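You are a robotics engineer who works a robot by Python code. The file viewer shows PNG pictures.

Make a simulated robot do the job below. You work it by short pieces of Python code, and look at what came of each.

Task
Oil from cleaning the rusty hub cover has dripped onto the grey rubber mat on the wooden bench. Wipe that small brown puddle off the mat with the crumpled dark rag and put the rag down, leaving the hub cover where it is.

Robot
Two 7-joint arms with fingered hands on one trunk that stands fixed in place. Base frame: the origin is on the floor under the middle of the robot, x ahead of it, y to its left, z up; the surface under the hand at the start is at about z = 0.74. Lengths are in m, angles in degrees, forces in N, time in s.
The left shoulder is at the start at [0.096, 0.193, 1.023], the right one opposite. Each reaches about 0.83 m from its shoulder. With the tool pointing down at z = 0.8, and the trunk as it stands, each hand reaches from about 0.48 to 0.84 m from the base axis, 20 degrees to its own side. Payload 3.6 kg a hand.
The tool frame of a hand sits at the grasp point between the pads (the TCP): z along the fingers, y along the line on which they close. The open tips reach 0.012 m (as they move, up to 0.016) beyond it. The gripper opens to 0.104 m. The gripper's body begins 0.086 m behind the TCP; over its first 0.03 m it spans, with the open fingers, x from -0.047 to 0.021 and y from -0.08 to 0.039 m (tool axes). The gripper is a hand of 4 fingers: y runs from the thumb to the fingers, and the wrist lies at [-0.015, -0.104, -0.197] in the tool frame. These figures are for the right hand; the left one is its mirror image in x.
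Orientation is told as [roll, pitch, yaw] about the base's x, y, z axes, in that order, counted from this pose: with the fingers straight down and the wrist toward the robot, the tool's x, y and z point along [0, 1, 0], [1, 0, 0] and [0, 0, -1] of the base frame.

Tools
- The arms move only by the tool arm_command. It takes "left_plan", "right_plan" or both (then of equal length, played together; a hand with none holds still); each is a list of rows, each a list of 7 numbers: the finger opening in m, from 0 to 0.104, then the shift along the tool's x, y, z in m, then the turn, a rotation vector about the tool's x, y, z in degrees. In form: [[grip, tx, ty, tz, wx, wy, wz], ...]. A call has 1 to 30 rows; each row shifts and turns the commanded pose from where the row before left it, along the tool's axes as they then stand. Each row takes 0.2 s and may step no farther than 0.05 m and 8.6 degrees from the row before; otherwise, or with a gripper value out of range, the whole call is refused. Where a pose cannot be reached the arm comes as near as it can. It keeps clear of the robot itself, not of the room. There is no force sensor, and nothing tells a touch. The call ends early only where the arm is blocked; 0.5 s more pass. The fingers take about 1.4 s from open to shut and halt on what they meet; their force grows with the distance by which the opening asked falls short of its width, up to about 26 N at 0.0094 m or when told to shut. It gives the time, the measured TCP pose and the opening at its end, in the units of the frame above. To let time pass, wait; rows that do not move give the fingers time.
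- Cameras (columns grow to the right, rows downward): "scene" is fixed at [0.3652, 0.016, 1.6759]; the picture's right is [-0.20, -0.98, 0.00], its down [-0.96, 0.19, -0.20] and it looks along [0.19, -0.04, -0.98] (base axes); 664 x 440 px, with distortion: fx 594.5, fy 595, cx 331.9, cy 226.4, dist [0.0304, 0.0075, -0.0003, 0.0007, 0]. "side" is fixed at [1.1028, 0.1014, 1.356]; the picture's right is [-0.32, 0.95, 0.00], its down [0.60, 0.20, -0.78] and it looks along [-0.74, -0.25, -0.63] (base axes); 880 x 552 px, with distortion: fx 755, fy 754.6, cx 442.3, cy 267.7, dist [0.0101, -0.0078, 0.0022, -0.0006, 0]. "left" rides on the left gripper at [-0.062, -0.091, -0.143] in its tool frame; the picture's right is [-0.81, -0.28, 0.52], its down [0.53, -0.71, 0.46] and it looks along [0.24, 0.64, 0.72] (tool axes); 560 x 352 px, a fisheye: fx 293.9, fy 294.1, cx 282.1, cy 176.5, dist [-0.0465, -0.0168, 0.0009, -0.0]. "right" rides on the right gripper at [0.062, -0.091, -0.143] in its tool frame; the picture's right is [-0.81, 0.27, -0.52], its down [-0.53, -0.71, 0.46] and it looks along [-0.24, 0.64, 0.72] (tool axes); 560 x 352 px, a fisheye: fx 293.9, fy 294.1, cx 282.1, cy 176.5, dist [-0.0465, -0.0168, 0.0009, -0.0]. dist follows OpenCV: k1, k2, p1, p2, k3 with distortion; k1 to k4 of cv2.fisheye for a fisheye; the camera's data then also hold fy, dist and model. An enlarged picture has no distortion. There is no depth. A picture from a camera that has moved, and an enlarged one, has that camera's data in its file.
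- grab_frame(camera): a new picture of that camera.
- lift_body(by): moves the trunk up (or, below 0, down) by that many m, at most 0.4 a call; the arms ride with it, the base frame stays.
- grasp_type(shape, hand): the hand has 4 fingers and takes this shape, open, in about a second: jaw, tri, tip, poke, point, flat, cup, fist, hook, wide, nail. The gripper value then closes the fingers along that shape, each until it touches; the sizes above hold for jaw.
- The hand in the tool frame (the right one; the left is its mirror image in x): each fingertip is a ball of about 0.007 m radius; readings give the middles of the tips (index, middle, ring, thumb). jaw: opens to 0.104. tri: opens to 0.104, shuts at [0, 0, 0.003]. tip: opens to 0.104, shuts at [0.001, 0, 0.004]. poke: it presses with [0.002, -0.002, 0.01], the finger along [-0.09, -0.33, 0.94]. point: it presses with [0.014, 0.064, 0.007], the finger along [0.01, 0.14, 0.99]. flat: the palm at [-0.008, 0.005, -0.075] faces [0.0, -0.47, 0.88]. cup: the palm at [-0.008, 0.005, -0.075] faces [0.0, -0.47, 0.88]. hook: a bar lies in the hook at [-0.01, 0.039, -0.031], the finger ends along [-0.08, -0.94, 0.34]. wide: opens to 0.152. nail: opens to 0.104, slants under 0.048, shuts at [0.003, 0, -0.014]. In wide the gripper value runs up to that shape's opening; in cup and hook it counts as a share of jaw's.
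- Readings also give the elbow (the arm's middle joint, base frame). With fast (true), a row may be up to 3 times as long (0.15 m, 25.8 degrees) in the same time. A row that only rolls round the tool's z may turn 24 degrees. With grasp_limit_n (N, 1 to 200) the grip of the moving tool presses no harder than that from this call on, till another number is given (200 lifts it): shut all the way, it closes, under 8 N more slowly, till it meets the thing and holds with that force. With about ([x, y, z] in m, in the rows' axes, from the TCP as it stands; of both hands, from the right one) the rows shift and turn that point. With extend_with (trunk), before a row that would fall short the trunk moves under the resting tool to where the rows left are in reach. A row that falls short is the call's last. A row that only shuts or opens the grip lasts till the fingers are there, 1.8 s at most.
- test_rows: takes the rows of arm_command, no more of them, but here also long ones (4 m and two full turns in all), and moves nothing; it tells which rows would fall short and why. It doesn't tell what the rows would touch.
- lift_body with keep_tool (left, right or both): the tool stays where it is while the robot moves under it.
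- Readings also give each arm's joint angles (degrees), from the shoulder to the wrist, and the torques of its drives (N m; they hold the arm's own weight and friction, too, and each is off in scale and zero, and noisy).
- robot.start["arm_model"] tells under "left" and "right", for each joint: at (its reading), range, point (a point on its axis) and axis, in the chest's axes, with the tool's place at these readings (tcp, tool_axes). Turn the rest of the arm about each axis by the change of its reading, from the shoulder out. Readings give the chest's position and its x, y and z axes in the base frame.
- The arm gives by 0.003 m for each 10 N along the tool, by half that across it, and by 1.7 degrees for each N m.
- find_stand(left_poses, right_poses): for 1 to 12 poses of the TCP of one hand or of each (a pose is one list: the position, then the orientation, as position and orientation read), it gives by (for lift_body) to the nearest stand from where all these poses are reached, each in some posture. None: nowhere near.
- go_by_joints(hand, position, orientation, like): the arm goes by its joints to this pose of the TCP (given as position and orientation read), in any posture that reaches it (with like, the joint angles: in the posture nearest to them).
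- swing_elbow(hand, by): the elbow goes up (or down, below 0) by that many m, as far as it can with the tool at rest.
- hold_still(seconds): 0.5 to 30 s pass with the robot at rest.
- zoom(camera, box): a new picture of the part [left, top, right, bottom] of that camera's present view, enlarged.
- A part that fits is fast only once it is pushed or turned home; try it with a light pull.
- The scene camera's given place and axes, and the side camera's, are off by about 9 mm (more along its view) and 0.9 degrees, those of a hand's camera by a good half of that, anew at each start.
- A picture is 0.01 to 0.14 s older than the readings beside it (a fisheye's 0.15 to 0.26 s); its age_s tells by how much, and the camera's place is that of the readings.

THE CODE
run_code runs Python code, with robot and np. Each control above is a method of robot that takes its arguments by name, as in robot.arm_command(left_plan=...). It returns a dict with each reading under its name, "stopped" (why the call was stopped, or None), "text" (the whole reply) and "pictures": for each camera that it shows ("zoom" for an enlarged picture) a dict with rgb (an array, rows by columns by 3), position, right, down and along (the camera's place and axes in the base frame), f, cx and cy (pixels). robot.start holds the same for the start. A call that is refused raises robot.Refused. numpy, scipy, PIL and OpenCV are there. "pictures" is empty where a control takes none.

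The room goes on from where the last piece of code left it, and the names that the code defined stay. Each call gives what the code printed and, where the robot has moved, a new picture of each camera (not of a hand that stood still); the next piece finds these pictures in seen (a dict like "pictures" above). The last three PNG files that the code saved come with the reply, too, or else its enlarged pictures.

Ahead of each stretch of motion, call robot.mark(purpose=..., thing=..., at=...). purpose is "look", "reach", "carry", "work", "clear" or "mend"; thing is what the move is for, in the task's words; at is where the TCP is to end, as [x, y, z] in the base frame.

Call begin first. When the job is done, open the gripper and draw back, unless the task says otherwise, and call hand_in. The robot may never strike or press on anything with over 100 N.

Request:
begin()

```text
The code runs in /workdir/runs/start0.
clock: 0.0
left_position: [0.4731, 0.2146, 1.0046]
left_orientation: [0.0, 0.0, -0.1]
left_grip_width: 0.1038
left_shape: jaw
left_fingertips: [[-0.0052, 0.0584, 0.0029], [0.0107, 0.059, 0.0038], [0.0274, 0.0596, 0.0006], [0.0007, -0.0589, 0.0019]]
left_joint angles: [115.6, 52.7, -35.3, 125.2, 73.8, -115.2, 55.4]
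left_joint torques: [10.96, 0.63, 3.94, -0.98, -0.47, 0.37, -0.01]
left_elbow: [0.2984, 0.4291, 1.0099]
right_position: [0.5106, -0.2539, 0.9674]
right_orientation: [0.0, -0.1, 0.0]
right_grip_width: 0.1035
right_shape: jaw
right_fingertips: [[0.0056, 0.0574, 0.0018], [-0.0118, 0.059, 0.0036], [-0.0282, 0.0581, 0.0002], [-0.0002, -0.0592, 0.003]]
right_joint angles: [99.4, 50.7, -23.0, 120.5, 62.1, -113.4, 41.3]
right_joint torques: [11.82, 3.45, 4.62, 0.05, -0.37, 0.55, 0.06]
right_elbow: [0.2925, -0.4285, 0.9507]
trunk travel left (down, up): [-0.25, 0.286]
chest position: [0.0795, -0.001, 1.0351]
chest axes: [[0.8012, -0.0002, -0.5984], [0.0002, 1.0, 0.0], [0.5984, -0.0001, 0.8012]]
at 0 s; pictures: scene, right, left, side
```

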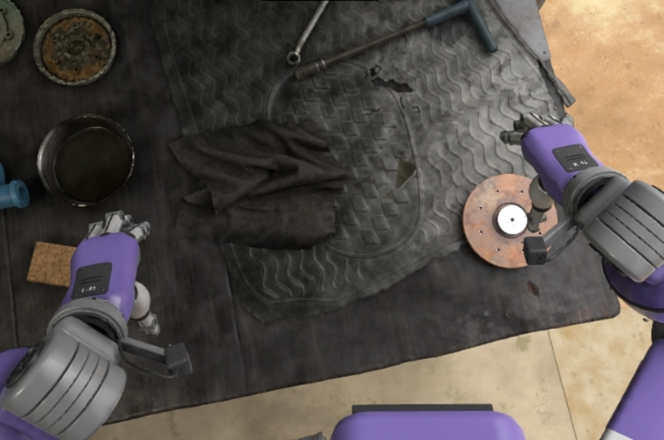

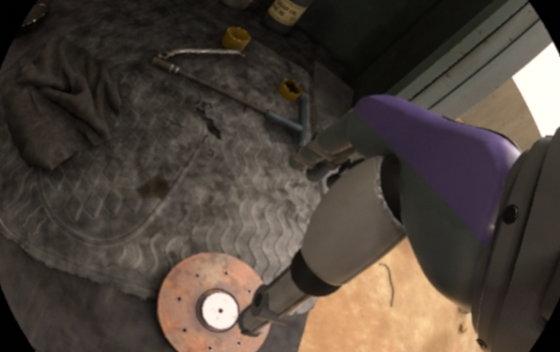

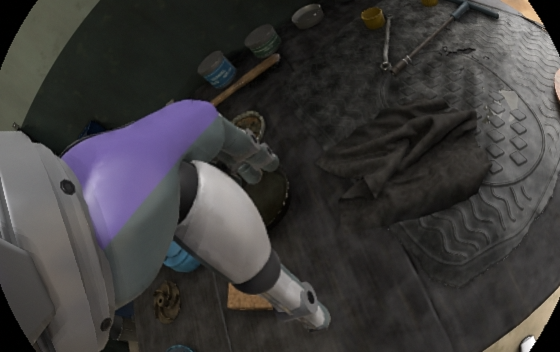

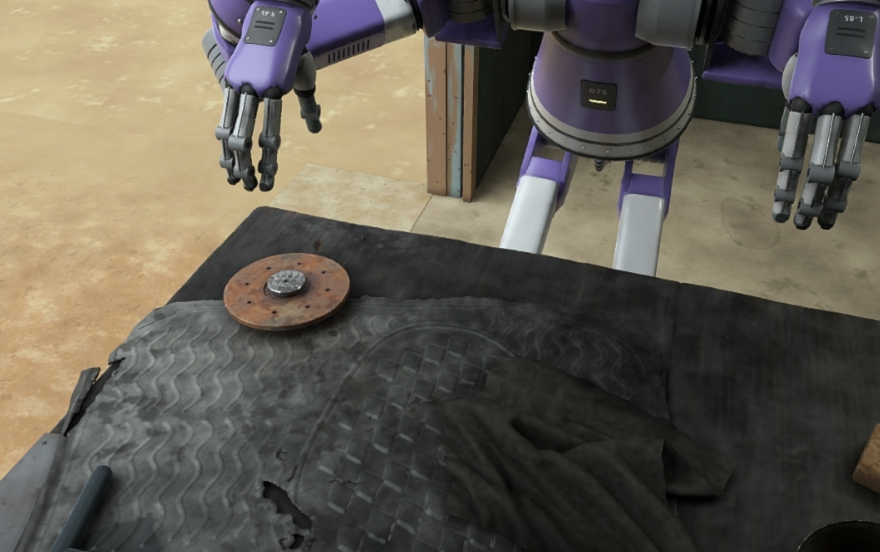

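```python
print(robot.start.keys())
for k,p in robot.start['pictures'].items(): print(k,{a:b for a,b in p.items() if a!='rgb'})
print(robot.start['arm_model'])
z1=robot.zoom(camera='scene',box=[340,110,460,230])
z2=robot.zoom(camera='scene',box=[150,90,430,280])
z3=robot.zoom(camera='side',box=[280,300,780,552])
```

```text
dict_keys(['stopped', 'text', 'clock', 'left_position', 'left_orientation', 'left_grip_width', 'left_shape', 'left_fingertips', 'left_joint angles', 'left_joint torques', 'left_elbow', 'right_position', 'right_orientation', 'right_grip_width', 'right_shape', 'right_fingertips', 'right_joint angles', 'right_joint torques', 'right_elbow', 'trunk travel left (down, up)', 'chest position', 'chest axes', 'pictures', 'arm_model'])
scene {'position': array([0.3652, 0.016 , 1.6759]), 'right': array([-0.198 , -0.9802,  0.    ]), 'down': array([-0.9609,  0.1941, -0.1976]), 'along': array([ 0.1937, -0.0391, -0.9803]), 'f': 594.5, 'cx': 331.9, 'cy': 226.4, 'fy': 595.0, 'dist': array([ 0.0304,  0.0075, -0.0003,  0.0007,  0.    ]), 'model': 'radial', 'age_s': 0.094}
right {'position': array([ 0.4193, -0.1921,  1.1109]), 'right': array([ 0.2748, -0.8099,  0.5181]), 'down': array([-0.7138, -0.5329, -0.4544]), 'along': array([ 0.6441, -0.245 , -0.7246]), 'f': 293.9, 'cx': 282.1, 'cy': 176.5, 'fy': 294.1, 'dist': array([-0.0465, -0.0168,  0.0009, -0.    ]), 'model': 'fisheye', 'age_s': 0.217}
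left {'position': array([0.3814, 0.1506, 1.1495]), 'right': array([-0.2769, -0.8105, -0.5161]), 'down': array([-0.7122,  0.5337, -0.4561]), 'along': array([ 0.6451,  0.2413, -0.725 ]), 'f': 293.9, 'cx': 282.1, 'cy': 176.5, 'fy': 294.1, 'dist': array([-0.0465, -0.0168,  0.0009, -0.    ]), 'model': 'fisheye', 'age_s': 0.172}
side {'position': array([1.1028, 0.1014, 1.356 ]), 'right': array([-0.3168,  0.9485,  0.    ]), 'down': array([ 0.5964,  0.1992, -0.7776]), 'along': array([-0.7375, -0.2464, -0.6288]), 'f': 755.0, 'cx': 442.3, 'cy': 267.7, 'fy': 754.6, 'dist': array([ 0.0101, -0.0078,  0.0022, -0.0006,  0.    ]), 'model': 'radial', 'age_s': 0.109}
{'left': {'at': [115.61, 52.7, -35.32, 125.22, 73.82, -115.17, 55.38], 'range': [[-66.0, 170.0], [-23.0, 147.0], [-147.0, 147.0], [2.0, 144.0], [-164.0, 164.0], [-115.0, 115.0], [-172.0, 172.0]], 'point': [[0.02, 0.1246, 0.0], [0.02, 0.1926, 0.0], [0.0712, 0.2671, 0.0245], [0.1923, 0.4306, 0.109], [0.182, 0.375, 0.1874], [0.1302, 0.2291, 0.3073], [0.183, 0.2291, 0.2919]], 'axis': [[0.0, -1.0, 0.0], [-0.4322, 0.0, 0.9018], [-0.5465, -0.7955, -0.2619], [0.8352, -0.4945, -0.2408], [0.2644, 0.7449, -0.6125], [-0.2304, -0.5679, -0.7902], [-0.96, 0.0, 0.2799]], 'slides': [False, False, False, False, False, False, False], 'tcp': [0.3319, 0.2141, 0.2118], 'tool_axes': [[0.0001, 1.0, 0.0002], [0.8013, -0.0002, 0.5983], [0.5983, 0.0001, -0.8013]]}, 'right': {'at': [99.39, 50.72, -23.04, 120.54, 62.09, -113.38, 41.33], 'range': [[-66.0, 170.0], [-23.0, 147.0], [-147.0, 147.0], [2.0, 144.0], [-164.0, 164.0], [-115.0, 115.0], [-172.0, 172.0]], 'point': [[0.02, -0.1246, 0.0], [0.02, -0.1926, 0.0], [0.0785, -0.2651, 0.0097], [0.2192, -0.4269, 0.0602], [0.2197, -0.3868, 0.1481], [0.1826, -0.2679, 0.2993], [0.2354, -0.268, 0.284]], 'axis': [[0.0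, -1.0, 0.0], [0.1632, 0.0, -0.9866], [0.6246, -0.7741, 0.1033], [-0.7666, -0.5826, 0.2698], [-0.1894, 0.6067, 0.772], [0.1833, -0.7506, 0.6348], [0.9606, -0.0006, -0.278]], 'slides': [False, False, False, False, False, False, False], 'tcp': [0.3845, -0.2531, 0.2041], 'tool_axes': [[0.0004, 1.0, -0.0006], [0.8001, 0.0001, 0.5998], [0.5998, -0.0007, -0.8001]]}}
at 0 s; pictures: 002_zoom.png, 003_zoom.png, 004_zoom.png
```

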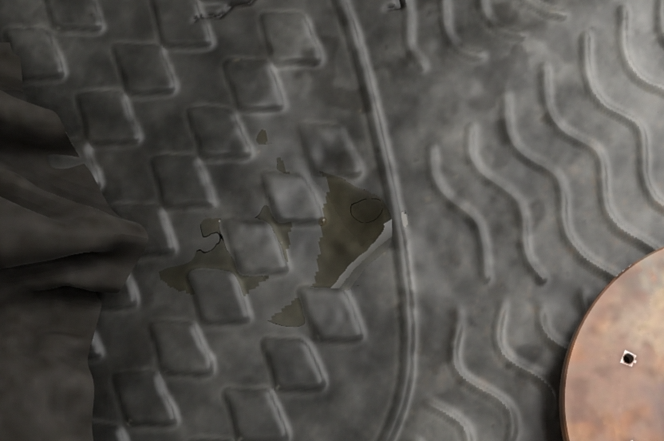

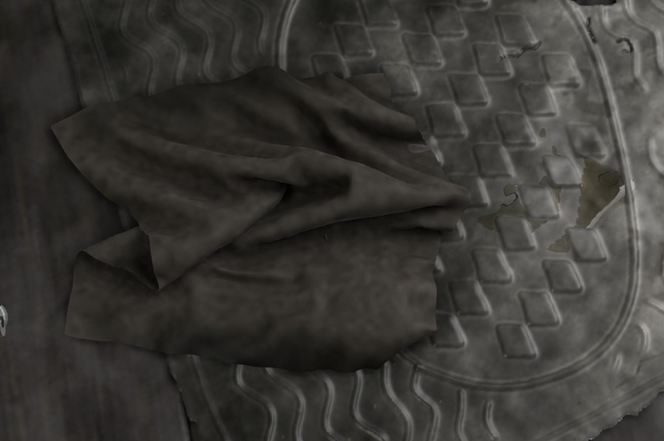

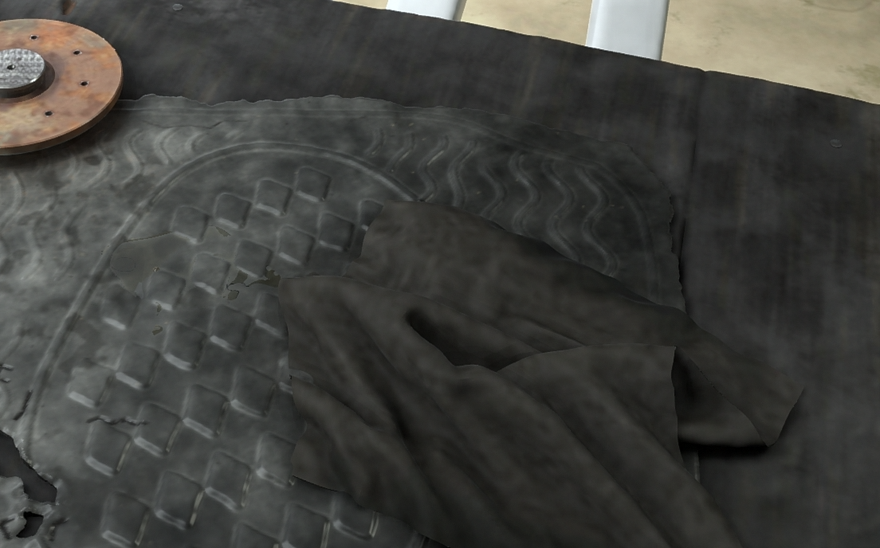

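```python
import cv2, PIL.Image as I
def save(name,rgb,g=1.0,gain=1.0,scale=1):
    a=np.clip((rgb.astype(float)/255*gain)**g,0,1)
    a=(a*255).astype(np.uint8)
    if scale!=1: a=cv2.resize(a,None,fx=scale,fy=scale,interpolation=cv2.INTER_CUBIC)
    I.fromarray(a).save(name)
def ray(p,u,v):
    fx=p['f']; fy=p.get('fy',fx)
    K=np.array([[fx,0,p['cx']],[0,fy,p['cy']],[0,0,1.]])
    pt=np.array([[[u,v]]],float)
    d=p.get('dist',None)
    if d is None or not np.any(d): x,y=(u-p['cx'])/fx,(v-p['cy'])/fy
    elif p.get('model')=='fisheye': x,y=cv2.fisheye.undistortPoints(pt,K,np.array(d,float))[0,0]
    else: x,y=cv2.undistortPoints(pt,K,np.array(d,float))[0,0]
    r=x*np.array(p['right'])+y*np.array(p['down'])+np.array(p['along'])
    return np.array(p['position']),r/np.linalg.norm(r)
def onz(p,u,v,z):
    o,r=ray(p,u,v); return o+r*(z-o[2])/r[2]
def tri(*obs):
    A=np.zeros((3,3));b=np.zeros(3);R=[]
    for p,u,v in obs:
        o,r=ray(p,u,v);M=np.eye(3)-np.outer(r,r);A+=M;b+=M@o;R.append((o,M))
    x=np.linalg.solve(A,b)
    return x,[round(float(np.linalg.norm(M@(x-o))),4) for o,M in R]
def proj(p,X):
    X=np.atleast_2d(np.array(X,float))-np.array(p['position'])
    C=np.stack([X@np.array(p['right']),X@np.array(p['down']),X@np.array(p['along'])],1)
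    fx=p['f']; fy=p.get('fy',fx)
    K=np.array([[fx,0,p['cx']],[0,fy,p['cy']],[0,0,1.]])
    d=p.get('dist',None)
    if d is None or not np.any(d): return np.stack([C[:,0]/C[:,2]*fx+p['cx'],C[:,1]/C[:,2]*fy+p['cy']],1)
    if p.get('model')=='fisheye': return cv2.fisheye.projectPoints(C[None],np.zeros(3),np.zeros(3),K,np.array(d,float))[0][0]
    return cv2.projectPoints(C,np.zeros(3),np.zeros(3),K,np.array(d,float))[0][:,0]
Z1=z1['pictures']['zoom'];Z2=z2['pictures']['zoom'];Z3=z3['pictures']['zoom']
print({a:b for a,b in Z1.items() if a!='rgb'})
S0=robot.start['pictures']
ZR=robot.zoom(camera='right',box=[0,20,260,260])['pictures']['zoom']
ZL=robot.zoom(camera='left',box=[300,50,560,250])['pictures']['zoom']
ZS=robot.zoom(camera='side',box=[320,390,480,510])['pictures']['zoom']
save('a.png',ZR['rgb'],0.8,1.5);save('b.png',ZL['rgb'],0.8,1.7);save('c.png',ZS['rgb'],0.9,2)
```

```text
{'position': array([0.3652, 0.016 , 1.6759]), 'right': array([-0.198 , -0.9802,  0.    ]), 'down': array([-0.9609,  0.1941, -0.1976]), 'along': array([ 0.1937, -0.0391, -0.9803]), 'f': 2188.1, 'cx': 81.8, 'cy': 427.3, 'age_s': 0.094}
at 0 s; pictures: a.png, b.png, c.png
```

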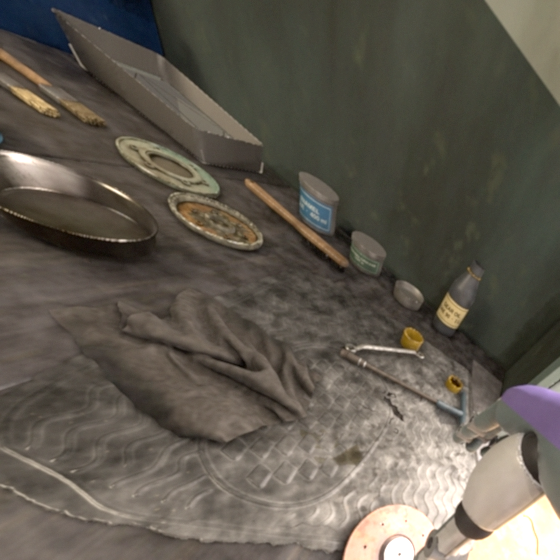

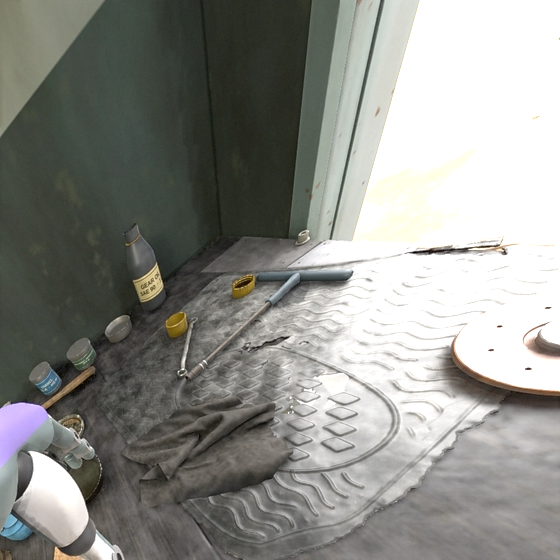

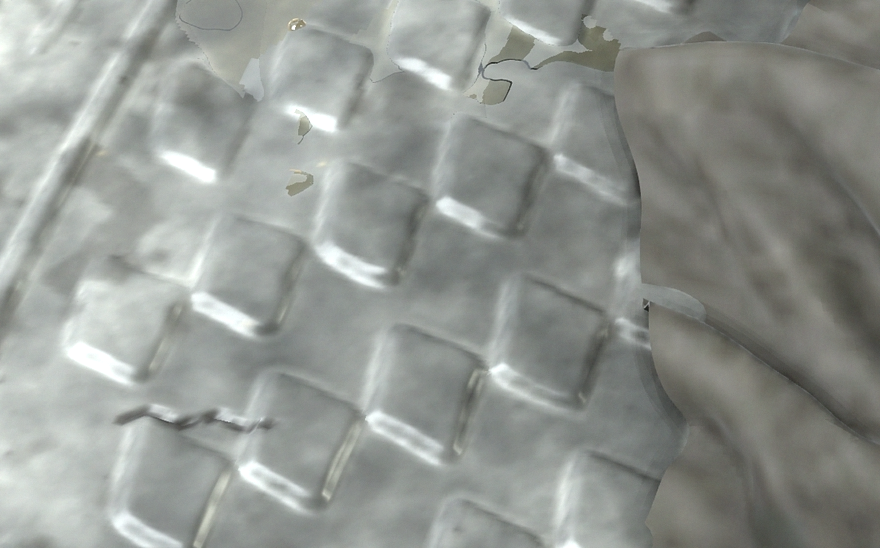

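```python
for a,b in [((262,136),(299,182)),((281,165),(304,127)),((210,228),(496,92)),((366,210),(210,8)),((323,220),(296,24)),((222,13),(200,420))]:
    print(tri((Z1,*a),(ZS,*b)))
print('hub',tri((S0['scene'],512,219),(S0['side'],286,278),(S0['right'],220,311)))
print('rag corners')
print(tri((Z2,470,192),(Z3,280,280)))
print(tri((Z2,159,290),(Z3,675,346)))
print(tri((Z2,66,335),(Z3,805,388)))
print(tri((Z2,79,251),(Z3,770,446)))
print(tri((Z2,437,330),(Z3,385,203)))
ZA=robot.zoom(camera='scene',box=[160,110,370,260])['pictures']['zoom']
ZB=robot.zoom(camera='side',box=[400,340,750,552])['pictures']['zoom']
ZC=robot.zoom(camera='right',box=[0,40,140,180])['pictures']['zoom']
save('a.png',ZA['rgb'],0.9,2.5,1.5);save('b.png',ZB['rgb'],0.9,2.7);save('c.png',ZC['rgb'],0.9,2,1.5)
```

```text
(array([ 0.66141747, -0.12459122,  0.74963313]), [0.0008, 0.0008])
(array([ 0.64662249, -0.12980034,  0.7494352 ]), [0.001, 0.001])
(array([ 0.62424297, -0.09255899,  0.75029338]), [0.0013, 0.0013])
(array([ 0.61969378, -0.16351535,  0.74788533]), [0.0001, 0.0001])
(array([ 0.6185618 , -0.14307275,  0.74870705]), [0.0006, 0.0006])
(array([ 0.72292925, -0.12049239,  0.7464381 ]), [0.0002, 0.0002])
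hub (array([ 0.49465899, -0.29783614,  0.76958849]), [0.0058, 0.0036, 0.0069])
rag corners
(array([ 0.62226691, -0.06353725,  0.77208537]), [0.0009, 0.0009])
(array([0.59732494, 0.15541195, 0.77046548]), [0.0015, 0.0015])
(array([0.58471841, 0.22730114, 0.74787477]), [0.0026, 0.0026])
(array([0.63814198, 0.20808626, 0.75919274]), [0.0032, 0.0032])
(array([ 0.53505328, -0.02370191,  0.76269262]), [0.0001, 0.0001])
at 0 s; pictures: a.png, b.png, c.png
```

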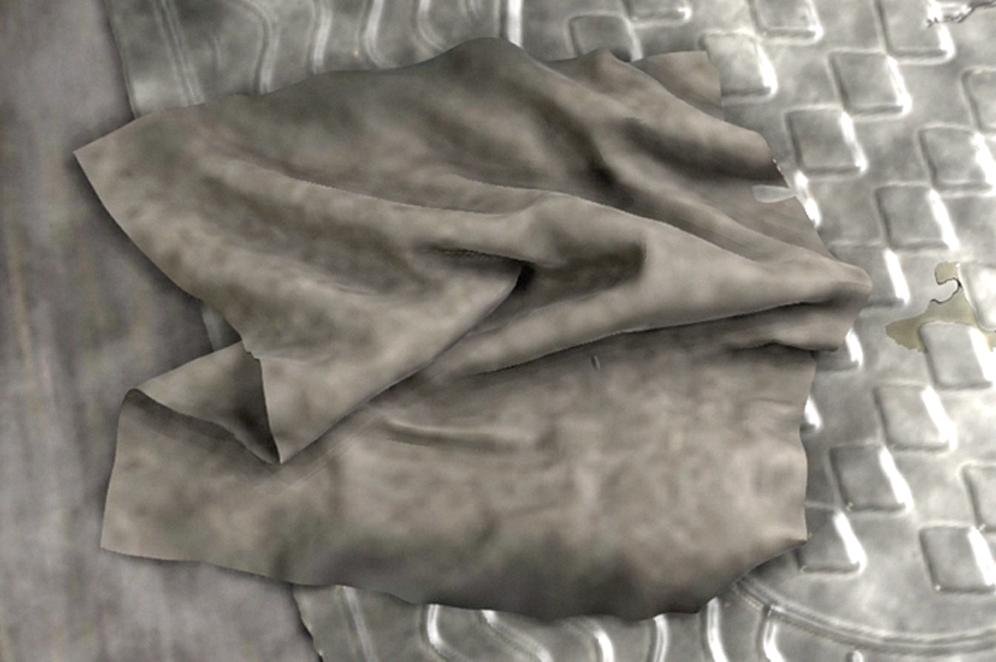

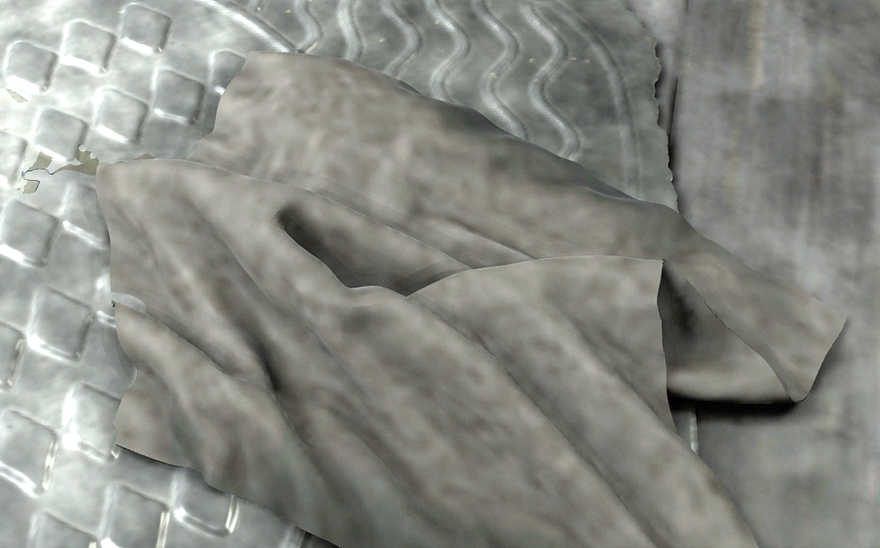

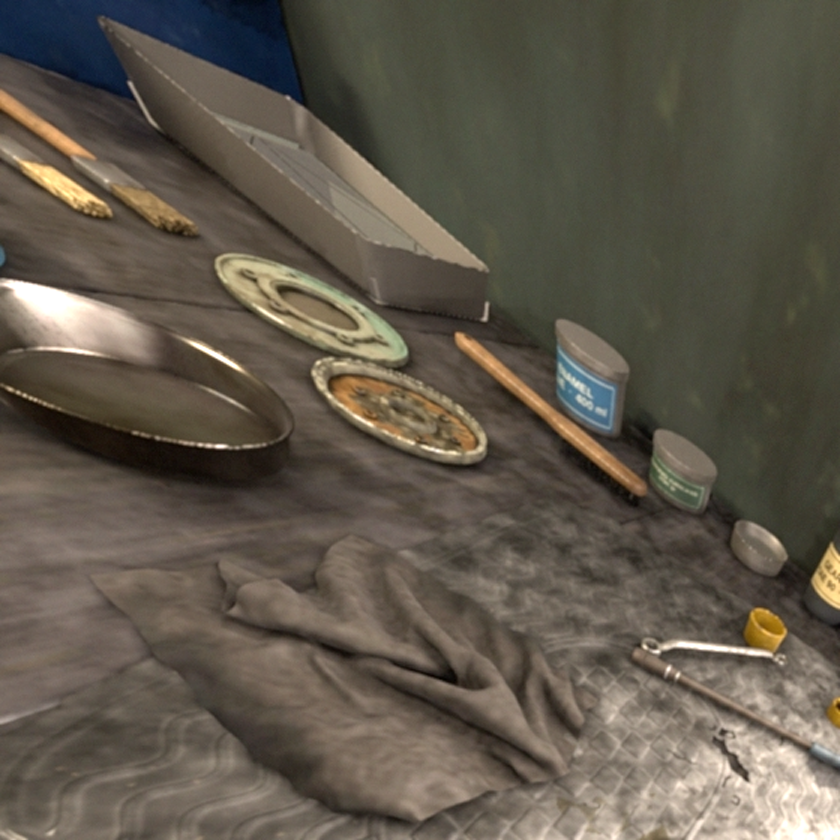

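```python
def ortho(p,z,xr=(0.40,0.90),yr=(-0.40,0.30),res=0.0007,gain=2.0,grid=0.05,g=0.9):
    xs=np.arange(xr[1],xr[0],-res); ys=np.arange(yr[1],yr[0],-res)
    X,Y=np.meshgrid(xs,ys,indexing='ij')
    P=np.stack([X.ravel(),Y.ravel(),np.full(X.size,z)],1)
    uv=proj(p,P).reshape(X.shape+(2,)).astype(np.float32)
    im=cv2.remap(p['rgb'],uv[...,0],uv[...,1],cv2.INTER_CUBIC)
    im=(np.clip((im/255.*gain),0,1)**g*255).astype(np.uint8).copy()
    if grid:
        for x in np.arange(np.ceil(xr[0]/grid)*grid,xr[1],grid):
            r=int((xr[1]-x)/res); 
            cv2.putText(im,'%.2f'%x,(0,r),0,0.4,(255,255,0))
            for y in np.arange(np.ceil(yr[0]/grid)*grid,yr[1],grid):
                c=int((yr[1]-y)/res); cv2.drawMarker(im,(c,r),(0,255,255),0,7,1)
        for y in np.arange(np.ceil(yr[0]/grid)*grid,yr[1],grid):
            c=int((yr[1]-y)/res); cv2.putText(im,'%.2f'%y,(c-12,12),0,0.4,(255,255,0))
    return im
ZW=robot.zoom(camera='scene',box=[140,20,590,320])['pictures']['zoom']
I.fromarray(ortho(ZW,0.748)).save('a.png')
I.fromarray(ortho(S0['right'],0.748,gain=1.5)).save('b.png')
I.fromarray(ortho(S0['left'],0.748)).save('c.png')
```

```text
at 0 s; pictures: a.png, b.png, c.png
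```

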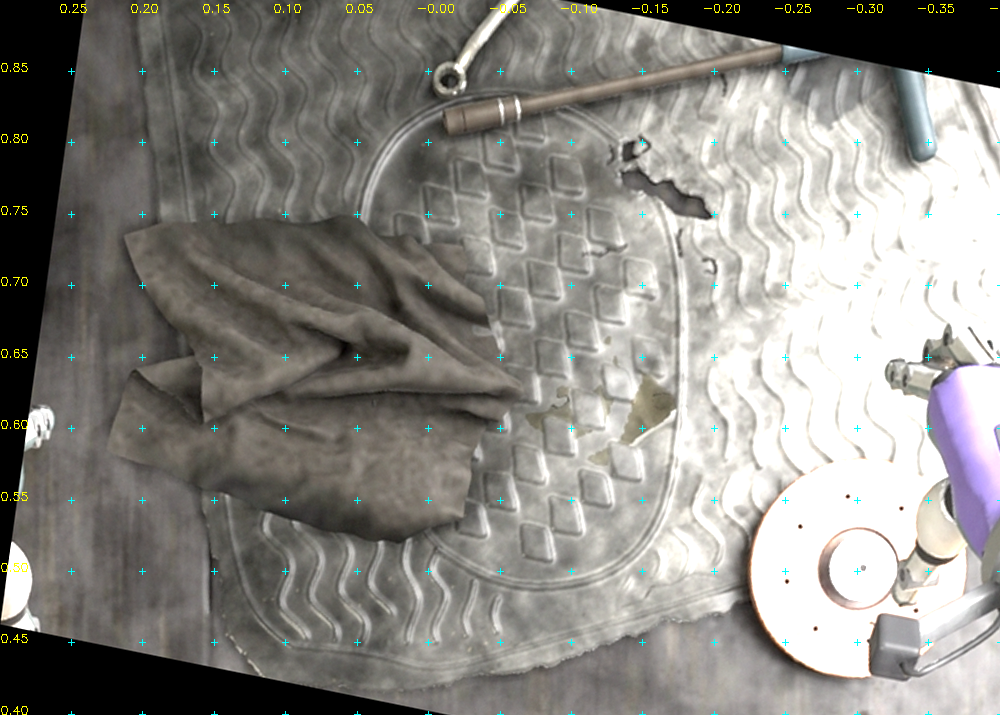

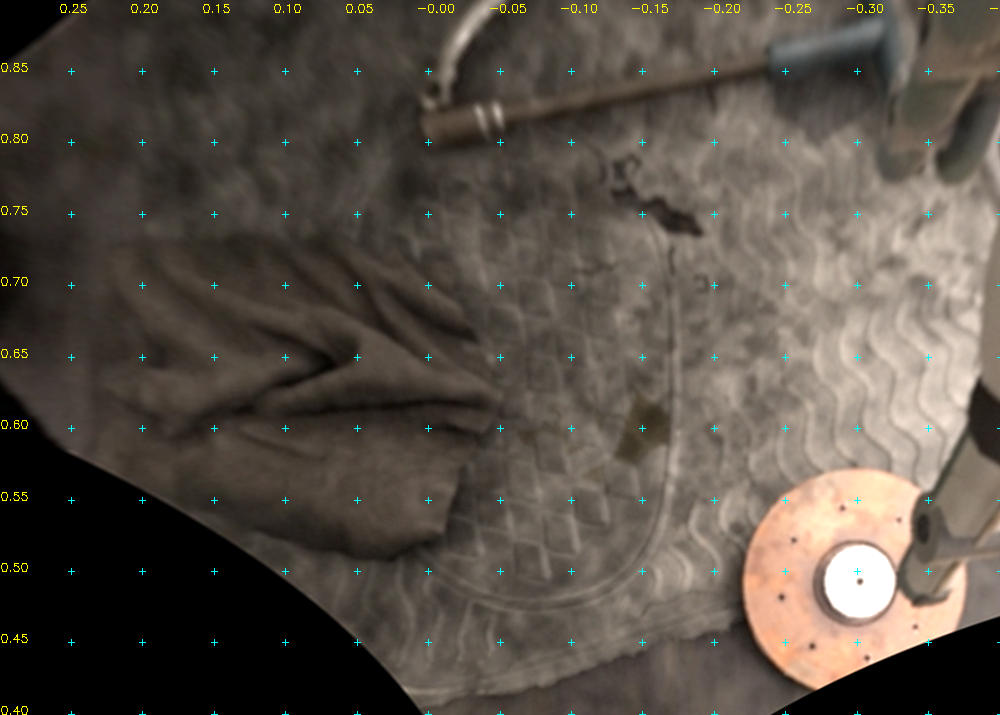

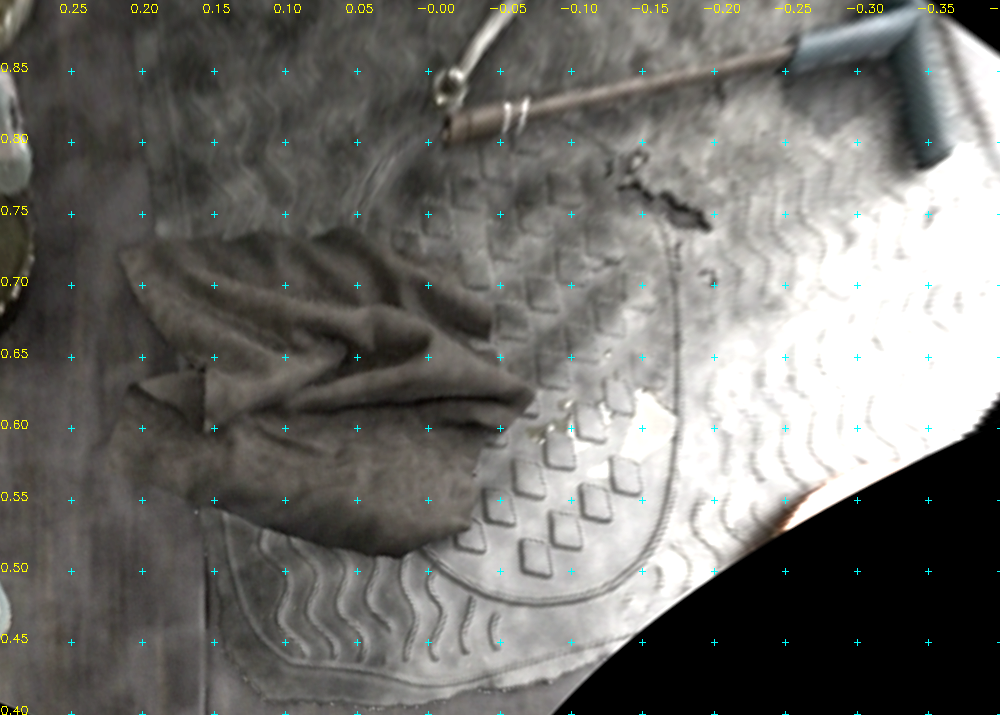

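```python
from scipy.spatial.transform import Rotation as Rot
R0=np.array([[0,1,0],[1,0,0],[0,0,-1.]]).T
def Rof(o): return Rot.from_euler('xyz',o,degrees=True).as_matrix()@R0
def tips(r,h):
    return np.array(r[h+'_position'])+np.array(r[h+'_fingertips'])@Rof(r[h+'_orientation']).T
TR=tips(robot.start,'right');TL=tips(robot.start,'left')
print(TR,TL)
def mark(p,P,gain=1.3,rad=0.007):
    im=(np.clip(p['rgb']/255*gain,0,1)*255).astype(np.uint8).copy()
    for X,(u,v) in zip(P,proj(p,P)):
        d=(X-p['position'])@p['along']
        cv2.circle(im,(int(round(u)),int(round(v))),int(rad*p['f']/d),(0,255,0),1)
    return im
F1=robot.zoom(camera='side',box=[190,90,350,210])['pictures']['zoom']
F2=robot.zoom(camera='side',box=[735,150,880,250])['pictures']['zoom']
F3=robot.zoom(camera='scene',box=[480,100,600,240])['pictures']['zoom']
F4=robot.zoom(camera='scene',box=[60,200,200,350])['pictures']['zoom']
I.fromarray(mark(F1,TR)).save('a.png');I.fromarray(mark(F2,TL)).save('b.png')
I.fromarray(np.vstack([mark(F3,TR),mark(F4,TL)])).save('c.png')
print(proj(F1,TR),proj(F2,TL),proj(F3,TR),proj(F4,TL))
```

```text
[[ 0.56800305 -0.2483      0.96570018]
 [ 0.56960619 -0.2657      0.96390298]
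 [ 0.56870026 -0.2821      0.9673014 ]
 [ 0.45140533 -0.2541      0.96429668]] [[0.53149084 0.20929808 1.0017    ]
 [0.53211859 0.22519701 1.0008    ]
 [0.53274773 0.24189594 1.004     ]
 [0.41420131 0.2154028  1.0027    ]]
[[455.59320316 407.90276023]
 [379.82065944 404.99765651]
 [311.02698274 376.11108075]
 [672.03711807 157.29549844]] [[338.56797827 353.99219298]
 [450.46319419 380.70997391]
 [578.60816087 386.07758717]
 [363.50380175 -19.7846444 ]] [[229.69268018 130.96989759]
 [269.69145494 120.49434764]
 [312.93580134 111.90712453]
 [320.27047588 411.577573  ]] [[355.82059511 105.4807736 ]
 [316.02758453 112.25875401]
 [270.42010617 117.5911212 ]
 [380.90079824 407.4598639 ]]
at 0 s; pictures: a.png, b.png, c.png
```

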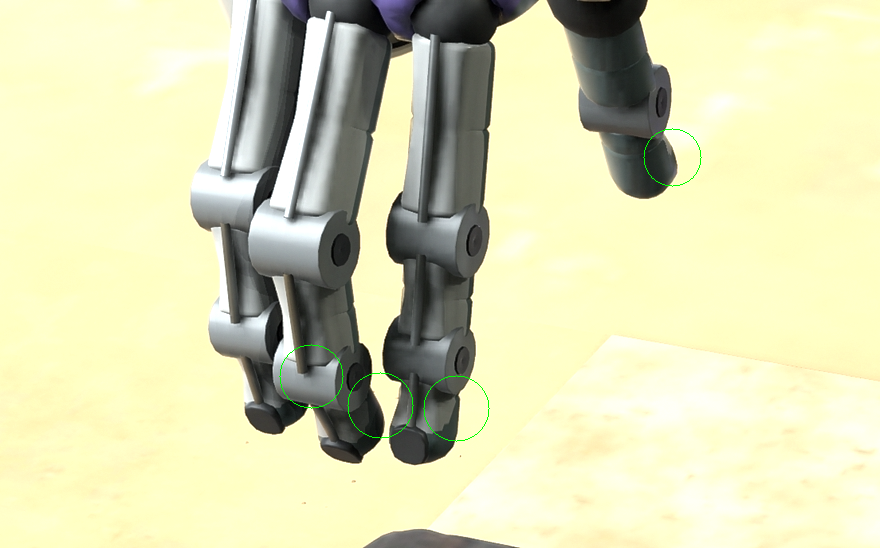

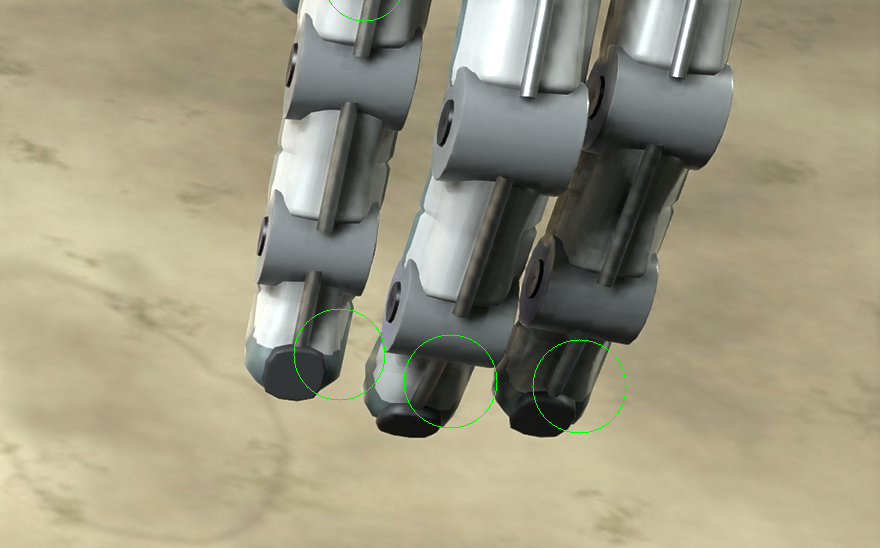

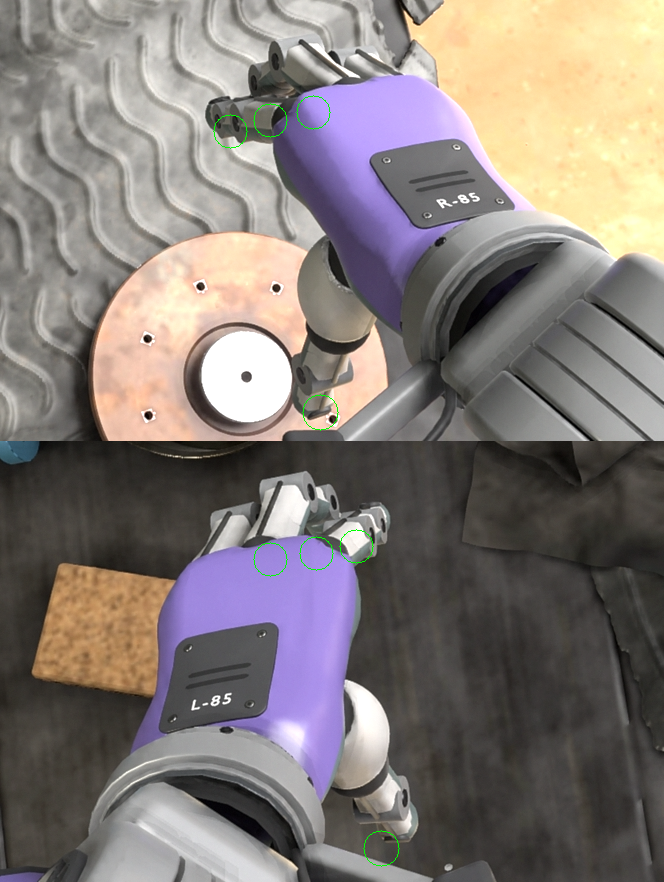

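```python
from scipy.optimize import least_squares
ZSW=robot.zoom(camera='side',box=[180,240,560,552])['pictures']['zoom']
ZRW=robot.zoom(camera='right',box=[90,90,250,280])['pictures']['zoom']
ZLW=robot.zoom(camera='left',box=[440,40,540,220])['pictures']['zoom']
kw=dict(xr=(0.44,0.82),yr=(-0.30,0.10),res=0.0005,grid=0)
O={'scene':ortho(ZW,0.748,gain=1.5,**kw),'side':ortho(ZSW,0.748,gain=1.5,**kw),'right':ortho(ZRW,0.748,gain=1.3,**kw),'left':ortho(ZLW,0.748,gain=1.3,**kw)}
I.fromarray(np.hstack([O['scene'],O['side']])).save('a.png')
I.fromarray(np.hstack([O['right'],O['left']])).save('b.png')
```

```text
at 0 s; pictures: a.png, b.png
```

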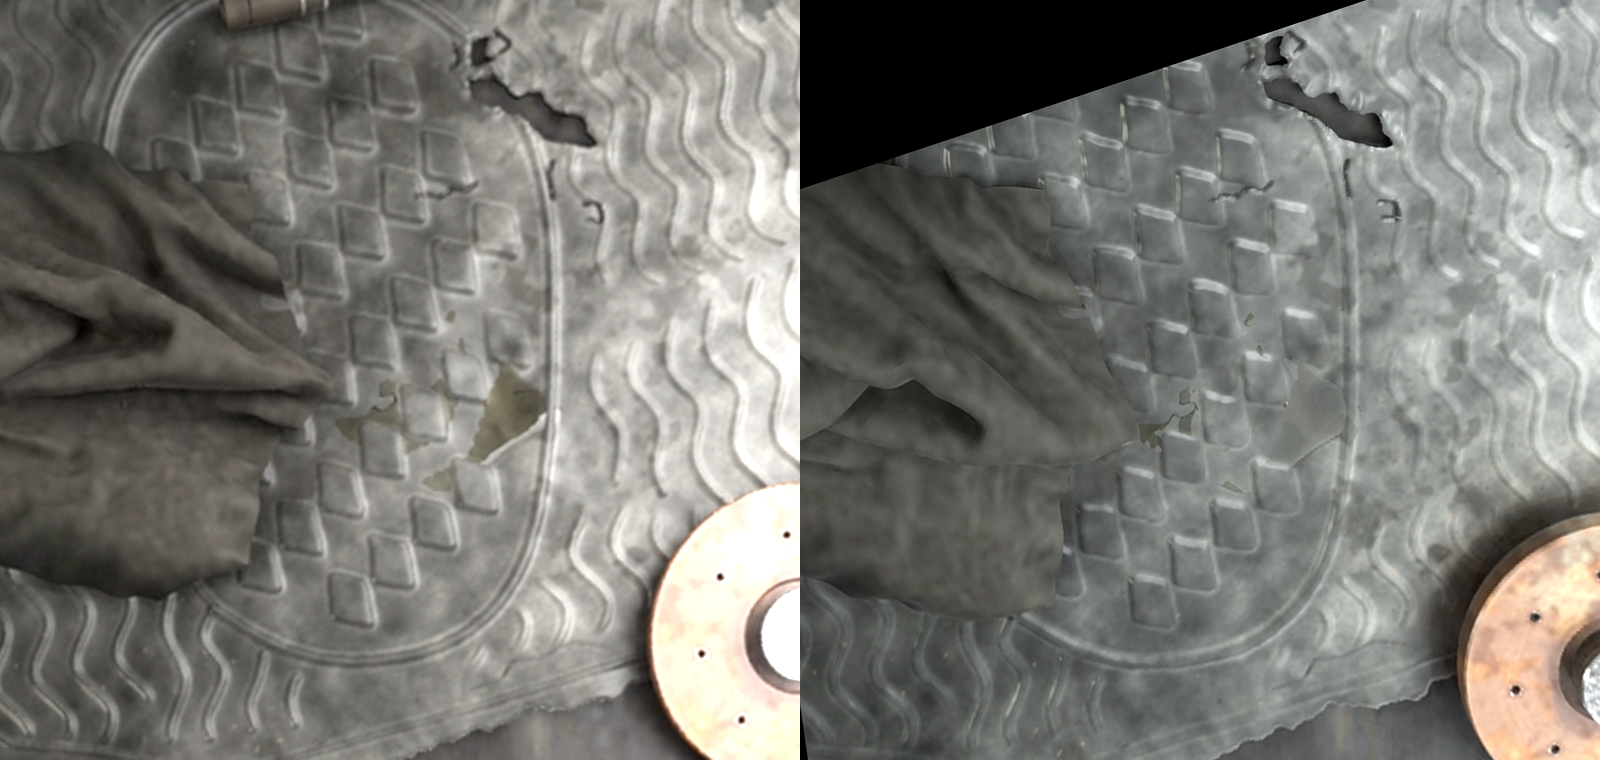

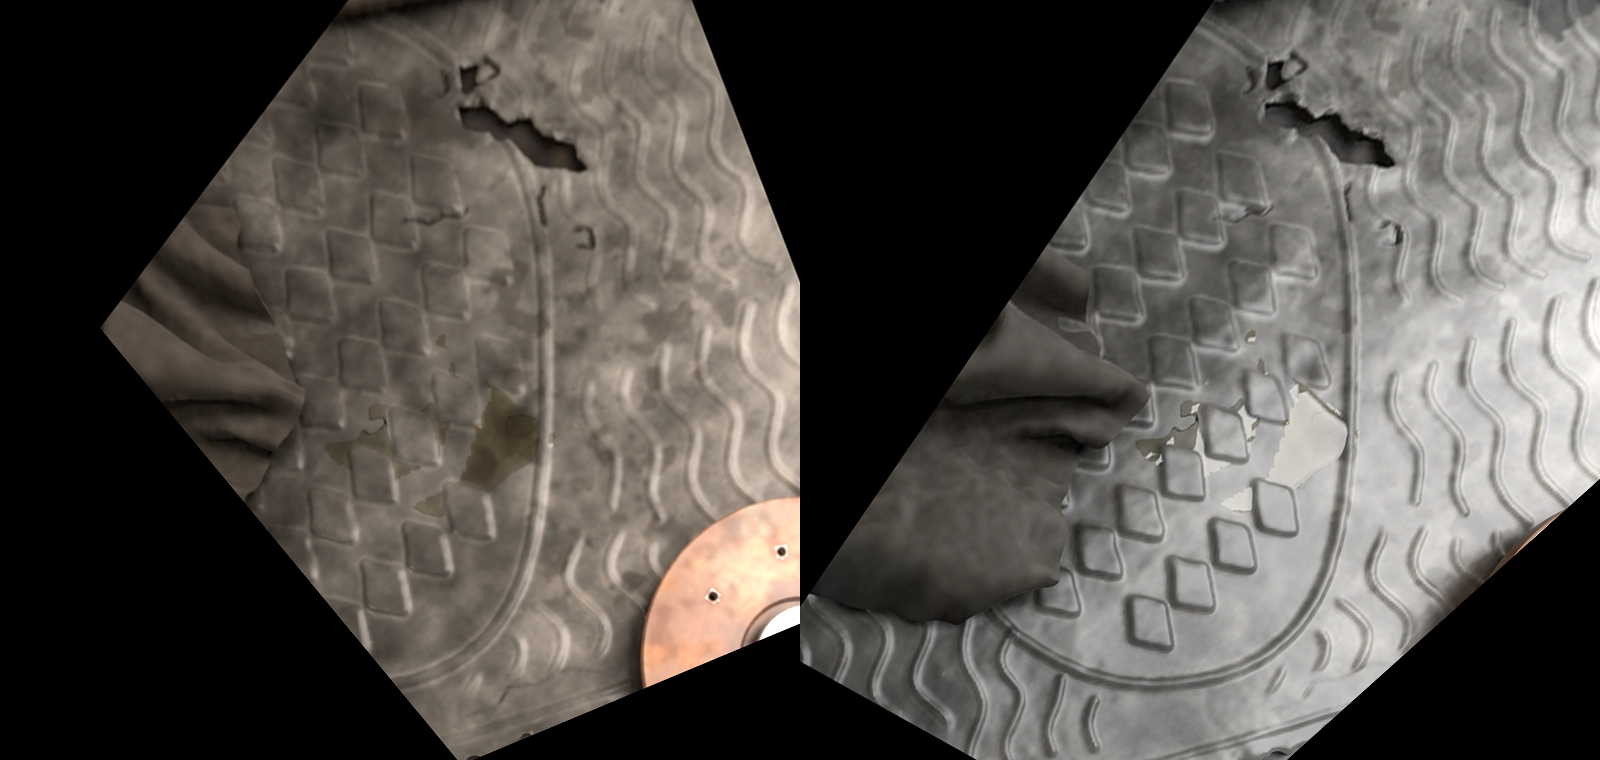

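```python
PZ={'scene':ZW,'side':ZSW,'right':ZRW,'left':ZLW}
def o2w(c,r): return np.array([0.82-r*0.0005,0.10-c*0.0005,0.748])
feats=[
 {'scene':(451,316),'side':(449,319),'right':(441,340),'left':(450,338)},
 {'scene':(596,143),'side':(592,144),'right':(586,168),'left':(594,163)},
 {'scene':(594,210),'side':(590,209),'right':(586,236),'left':(594,233)},
 {'scene':(476,184),'side':(472,182),'right':(466,209),'left':(471,207)},
 {'scene':(388,387),'side':(387,395),'right':(377,412),'left':(387,408)},
 {'scene':(720,577),'side':(735,617),'right':(713,596)},
 {'scene':(502,368),'side':(495,365),'right':(494,389),'left':(501,386)},
 {'scene':(352,598),'side':(352,600),'left':(350,621)},
 {'scene':(392,560),'side':(393,563),'right':(386,586),'left':(391,583)},
]
obs=[]
for i,f in enumerate(feats):
    for c,(u,v) in f.items():
        o=PZ[c]['position']; r=o2w(u,v)-o; obs.append((c,i,r/np.linalg.norm(r),0.0015))
known=[]
for P,F,c,uvs in [(TR,F1,'side',{0:(423,428),1:(350,424),2:(278,398),3:(645,168)}),(TL,F2,'side',{0:(297,355),1:(413,385),2:(543,387)}),(TR,F3,'scene',{0:(225,118),3:(315,399)}),(TL,F4,'scene',{3:(388,388)})]:
    for k,uv in uvs.items(): known.append((c,P[k],ray(F,*uv)[1]))
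cams=['scene','side','right','left'];sig={'scene':(0.006,0.6),'side':(0.006,0.6),'right':(0.003,0.4),'left':(0.003,0.4)}
def res(x):
    out=[];C={}
    for j,c in enumerate(cams):
        t=x[6*j:6*j+3];w=x[6*j+3:6*j+6]
        C[c]=(PZ[c]['position']+t,Rot.from_rotvec(w).as_matrix())
        out+=list(t/sig[c][0])+list(np.degrees(w)/sig[c][1])
    X=x[24:].reshape(-1,3)
    for c,i,r,s in obs:
        o,R=C[c];r=R@r;d=X[i]-o;out+=list((d-r*(d@r))/s)
    for c,P,r in known:
        o,R=C[c];r=R@r;d=P-o;out+=list((d-r*(d@r))/0.002)
    return np.array(out)
x0=np.r_[np.zeros(24),np.array([o2w(*f['scene']) for f in feats]).ravel()]
s=least_squares(res,x0)
cov=np.linalg.inv(s.jac.T@s.jac)
np.set_printoptions(precision=4,suppress=True,linewidth=150)
print(s.cost,s.x[:24].reshape(4,6));print(s.x[24:].reshape(-1,3));print(np.sqrt(np.diag(cov))[24:27])
CORR={c:(s.x[6*j:6*j+3],Rot.from_rotvec(s.x[6*j+3:6*j+6]).as_matrix()) for j,c in enumerate(cams)}
def fix(p,c):
    q=dict(p);t,R=CORR[c];q['position']=p['position']+t
    for k in('right','down','along'):q[k]=R@p[k]
    return q
ZAf=fix(ZA,'scene');ZBf=fix(ZB,'side');ZCf=fix(ZC,'right')
print(tri((ZAf,868/1.5,285/1.5),(ZBf,98,165)))
print(tri((ZAf,281/1.5,462/1.5),(ZBf,663,260)))
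print(tri((ZAf,525/1.5,265/1.5),(ZBf,408,296)))
print(tri((ZAf,642/1.5,243/1.5),(ZBf,280,212)))
print(tri((ZAf,545/1.5,200/1.5),(ZBf,350,292)))
I.fromarray(ortho(fix(ZW,'scene'),0.745,gain=1.7)).save('a.png')
```

```text
5.963432362878438 [[-0.0011 -0.0007  0.0063  0.0032  0.009   0.0035]
 [-0.0026  0.0022  0.0008 -0.0045  0.0001 -0.0075]
 [ 0.0021 -0.0005 -0.0004 -0.0014 -0.0033 -0.0035]
 [ 0.0012  0.0007 -0.0004  0.003  -0.002   0.002 ]]
[[ 0.6541 -0.1226  0.7472]
 [ 0.7413 -0.1951  0.7468]
 [ 0.7076 -0.195   0.7458]
 [ 0.7214 -0.1351  0.745 ]
 [ 0.6177 -0.0906  0.7487]
 [ 0.5205 -0.2543  0.765 ]
 [ 0.6295 -0.148   0.7461]
 [ 0.5126 -0.0735  0.746 ]
 [ 0.5314 -0.0939  0.7464]]
[0.0017 0.0014 0.0025]
(array([ 0.6131, -0.0609,  0.7673]), [0.0003, 0.0003])
(array([0.5904, 0.1595, 0.7652]), [0.0016, 0.0016])
(array([0.6428, 0.0651, 0.7716]), [0.0059, 0.0059])
(array([0.6362, 0.0176, 0.7939]), [0.0012, 0.0012])
(array([0.6601, 0.0493, 0.7883]), [0.002, 0.002])
at 0 s; pictures: a.png
```

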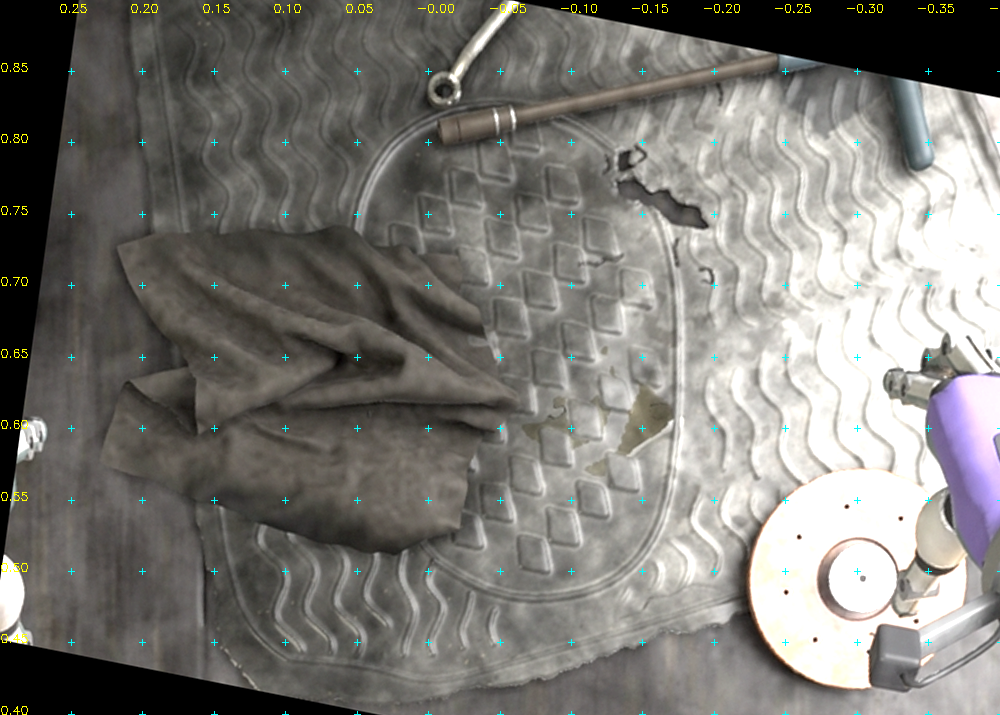

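```python
from scipy.interpolate import CubicSpline
CMD={'p':np.array(robot.start['right_position']),'R':Rof([0,0,0]),'g':0.104}
def mkrows(poses,start=None):
    st=start or CMD
    p,R=st['p'].copy(),st['R'].copy();rows=[]
    for q,Q,g in poses:
        q=np.array(q,float)
        rows.append([float(g)]+[float(a) for a in R.T@(q-p)]+[float(a) for a in np.degrees(Rot.from_matrix(R.T@Q).as_rotvec())])
        p,R=q,Q
    return rows
LOG=[]
def go(poses,**kw):
    r=robot.arm_command(right_plan=mkrows(poses),**kw)
    CMD.update(p=np.array(poses[-1][0],float),R=poses[-1][1],g=poses[-1][2])
    LOG.append((CMD['p'].copy(),r))
    print('cmd',CMD['p'],'meas',r['right_position'],r['right_orientation'],'grip',r['right_grip_width'],'stop',r['stopped'],'t',r['clock'])
    print('   tq',r['right_joint torques'],'q',r['right_joint angles'])
    return r
def bez(P,n,ease=True):
    P=np.array(P,float);t=np.linspace(0,1,400)
    from math import comb
    k=len(P)-1
    C=sum(comb(k,i)*((1-t)**(k-i)*t**i)[:,None]*P[i] for i in range(k+1))
    L=np.r_[0,np.cumsum(np.linalg.norm(np.diff(C,axis=0),axis=1))]
    u=np.arange(1,n+1)/n
    if ease: u=0.5*u+0.5*(3*u**2-2*u**3)
    return np.stack([np.interp(u*L[-1],L,C[:,j]) for j in range(3)],1),u
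G=np.array([0.637,0.062,0.766])
pts,u=bez([CMD['p'],[0.58,-0.08,0.95],[G[0],G[1],0.93],[G[0],G[1],0.815]],12)
YAW=5
reach=[(p,Rof([0,0,YAW*a]),0.104) for p,a in zip(pts,u)]
Rg=Rof([0,0,YAW])
t=robot.test_rows(right_plan=mkrows(reach+[(G,Rg,0.104),(G+[0,0,0.15],Rg,0),([0.61,-0.07,0.76],Rg,0),([0.68,-0.07,0.757],Rg,0),([0.54,-0.07,0.757],Rg,0),([0.54,-0.18,0.757],Rg,0),([0.68,-0.18,0.757],Rg,0)]))
print(t['text']);print(np.array(mkrows(reach)))
```

```text
every row is in reach
right fingertips at the last pose, as now bent (base frame): [[0.737, -0.168, 0.755], [0.739, -0.185, 0.754], [0.741, -0.202, 0.758], [0.621, -0.184, 0.756]]
[[ 0.104   0.0194  0.0077  0.002   0.      0.     -0.2575]
 [ 0.104   0.0258  0.0104  0.0028  0.      0.     -0.3443]
 [ 0.104   0.0309  0.0127  0.0037  0.      0.     -0.4138]
 [ 0.104   0.0346  0.0146  0.0048  0.      0.     -0.4659]
 [ 0.104   0.0369  0.0159  0.0064  0.      0.     -0.5006]
 [ 0.104   0.0377  0.0166  0.0086  0.      0.     -0.5179]
 [ 0.104   0.0368  0.0166  0.0119  0.      0.     -0.5179]
 [ 0.104   0.0338  0.0156  0.0164  0.      0.     -0.5006]
 [ 0.104   0.0277  0.0131  0.022   0.      0.     -0.4659]
 [ 0.104   0.0182  0.0088  0.0267  0.      0.     -0.4138]
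 [ 0.104   0.008   0.0039  0.0264  0.      0.     -0.3443]
 [ 0.104   0.0016  0.0008  0.0208  0.      0.     -0.2575]]
at 0 s; pictures: scene, side
```

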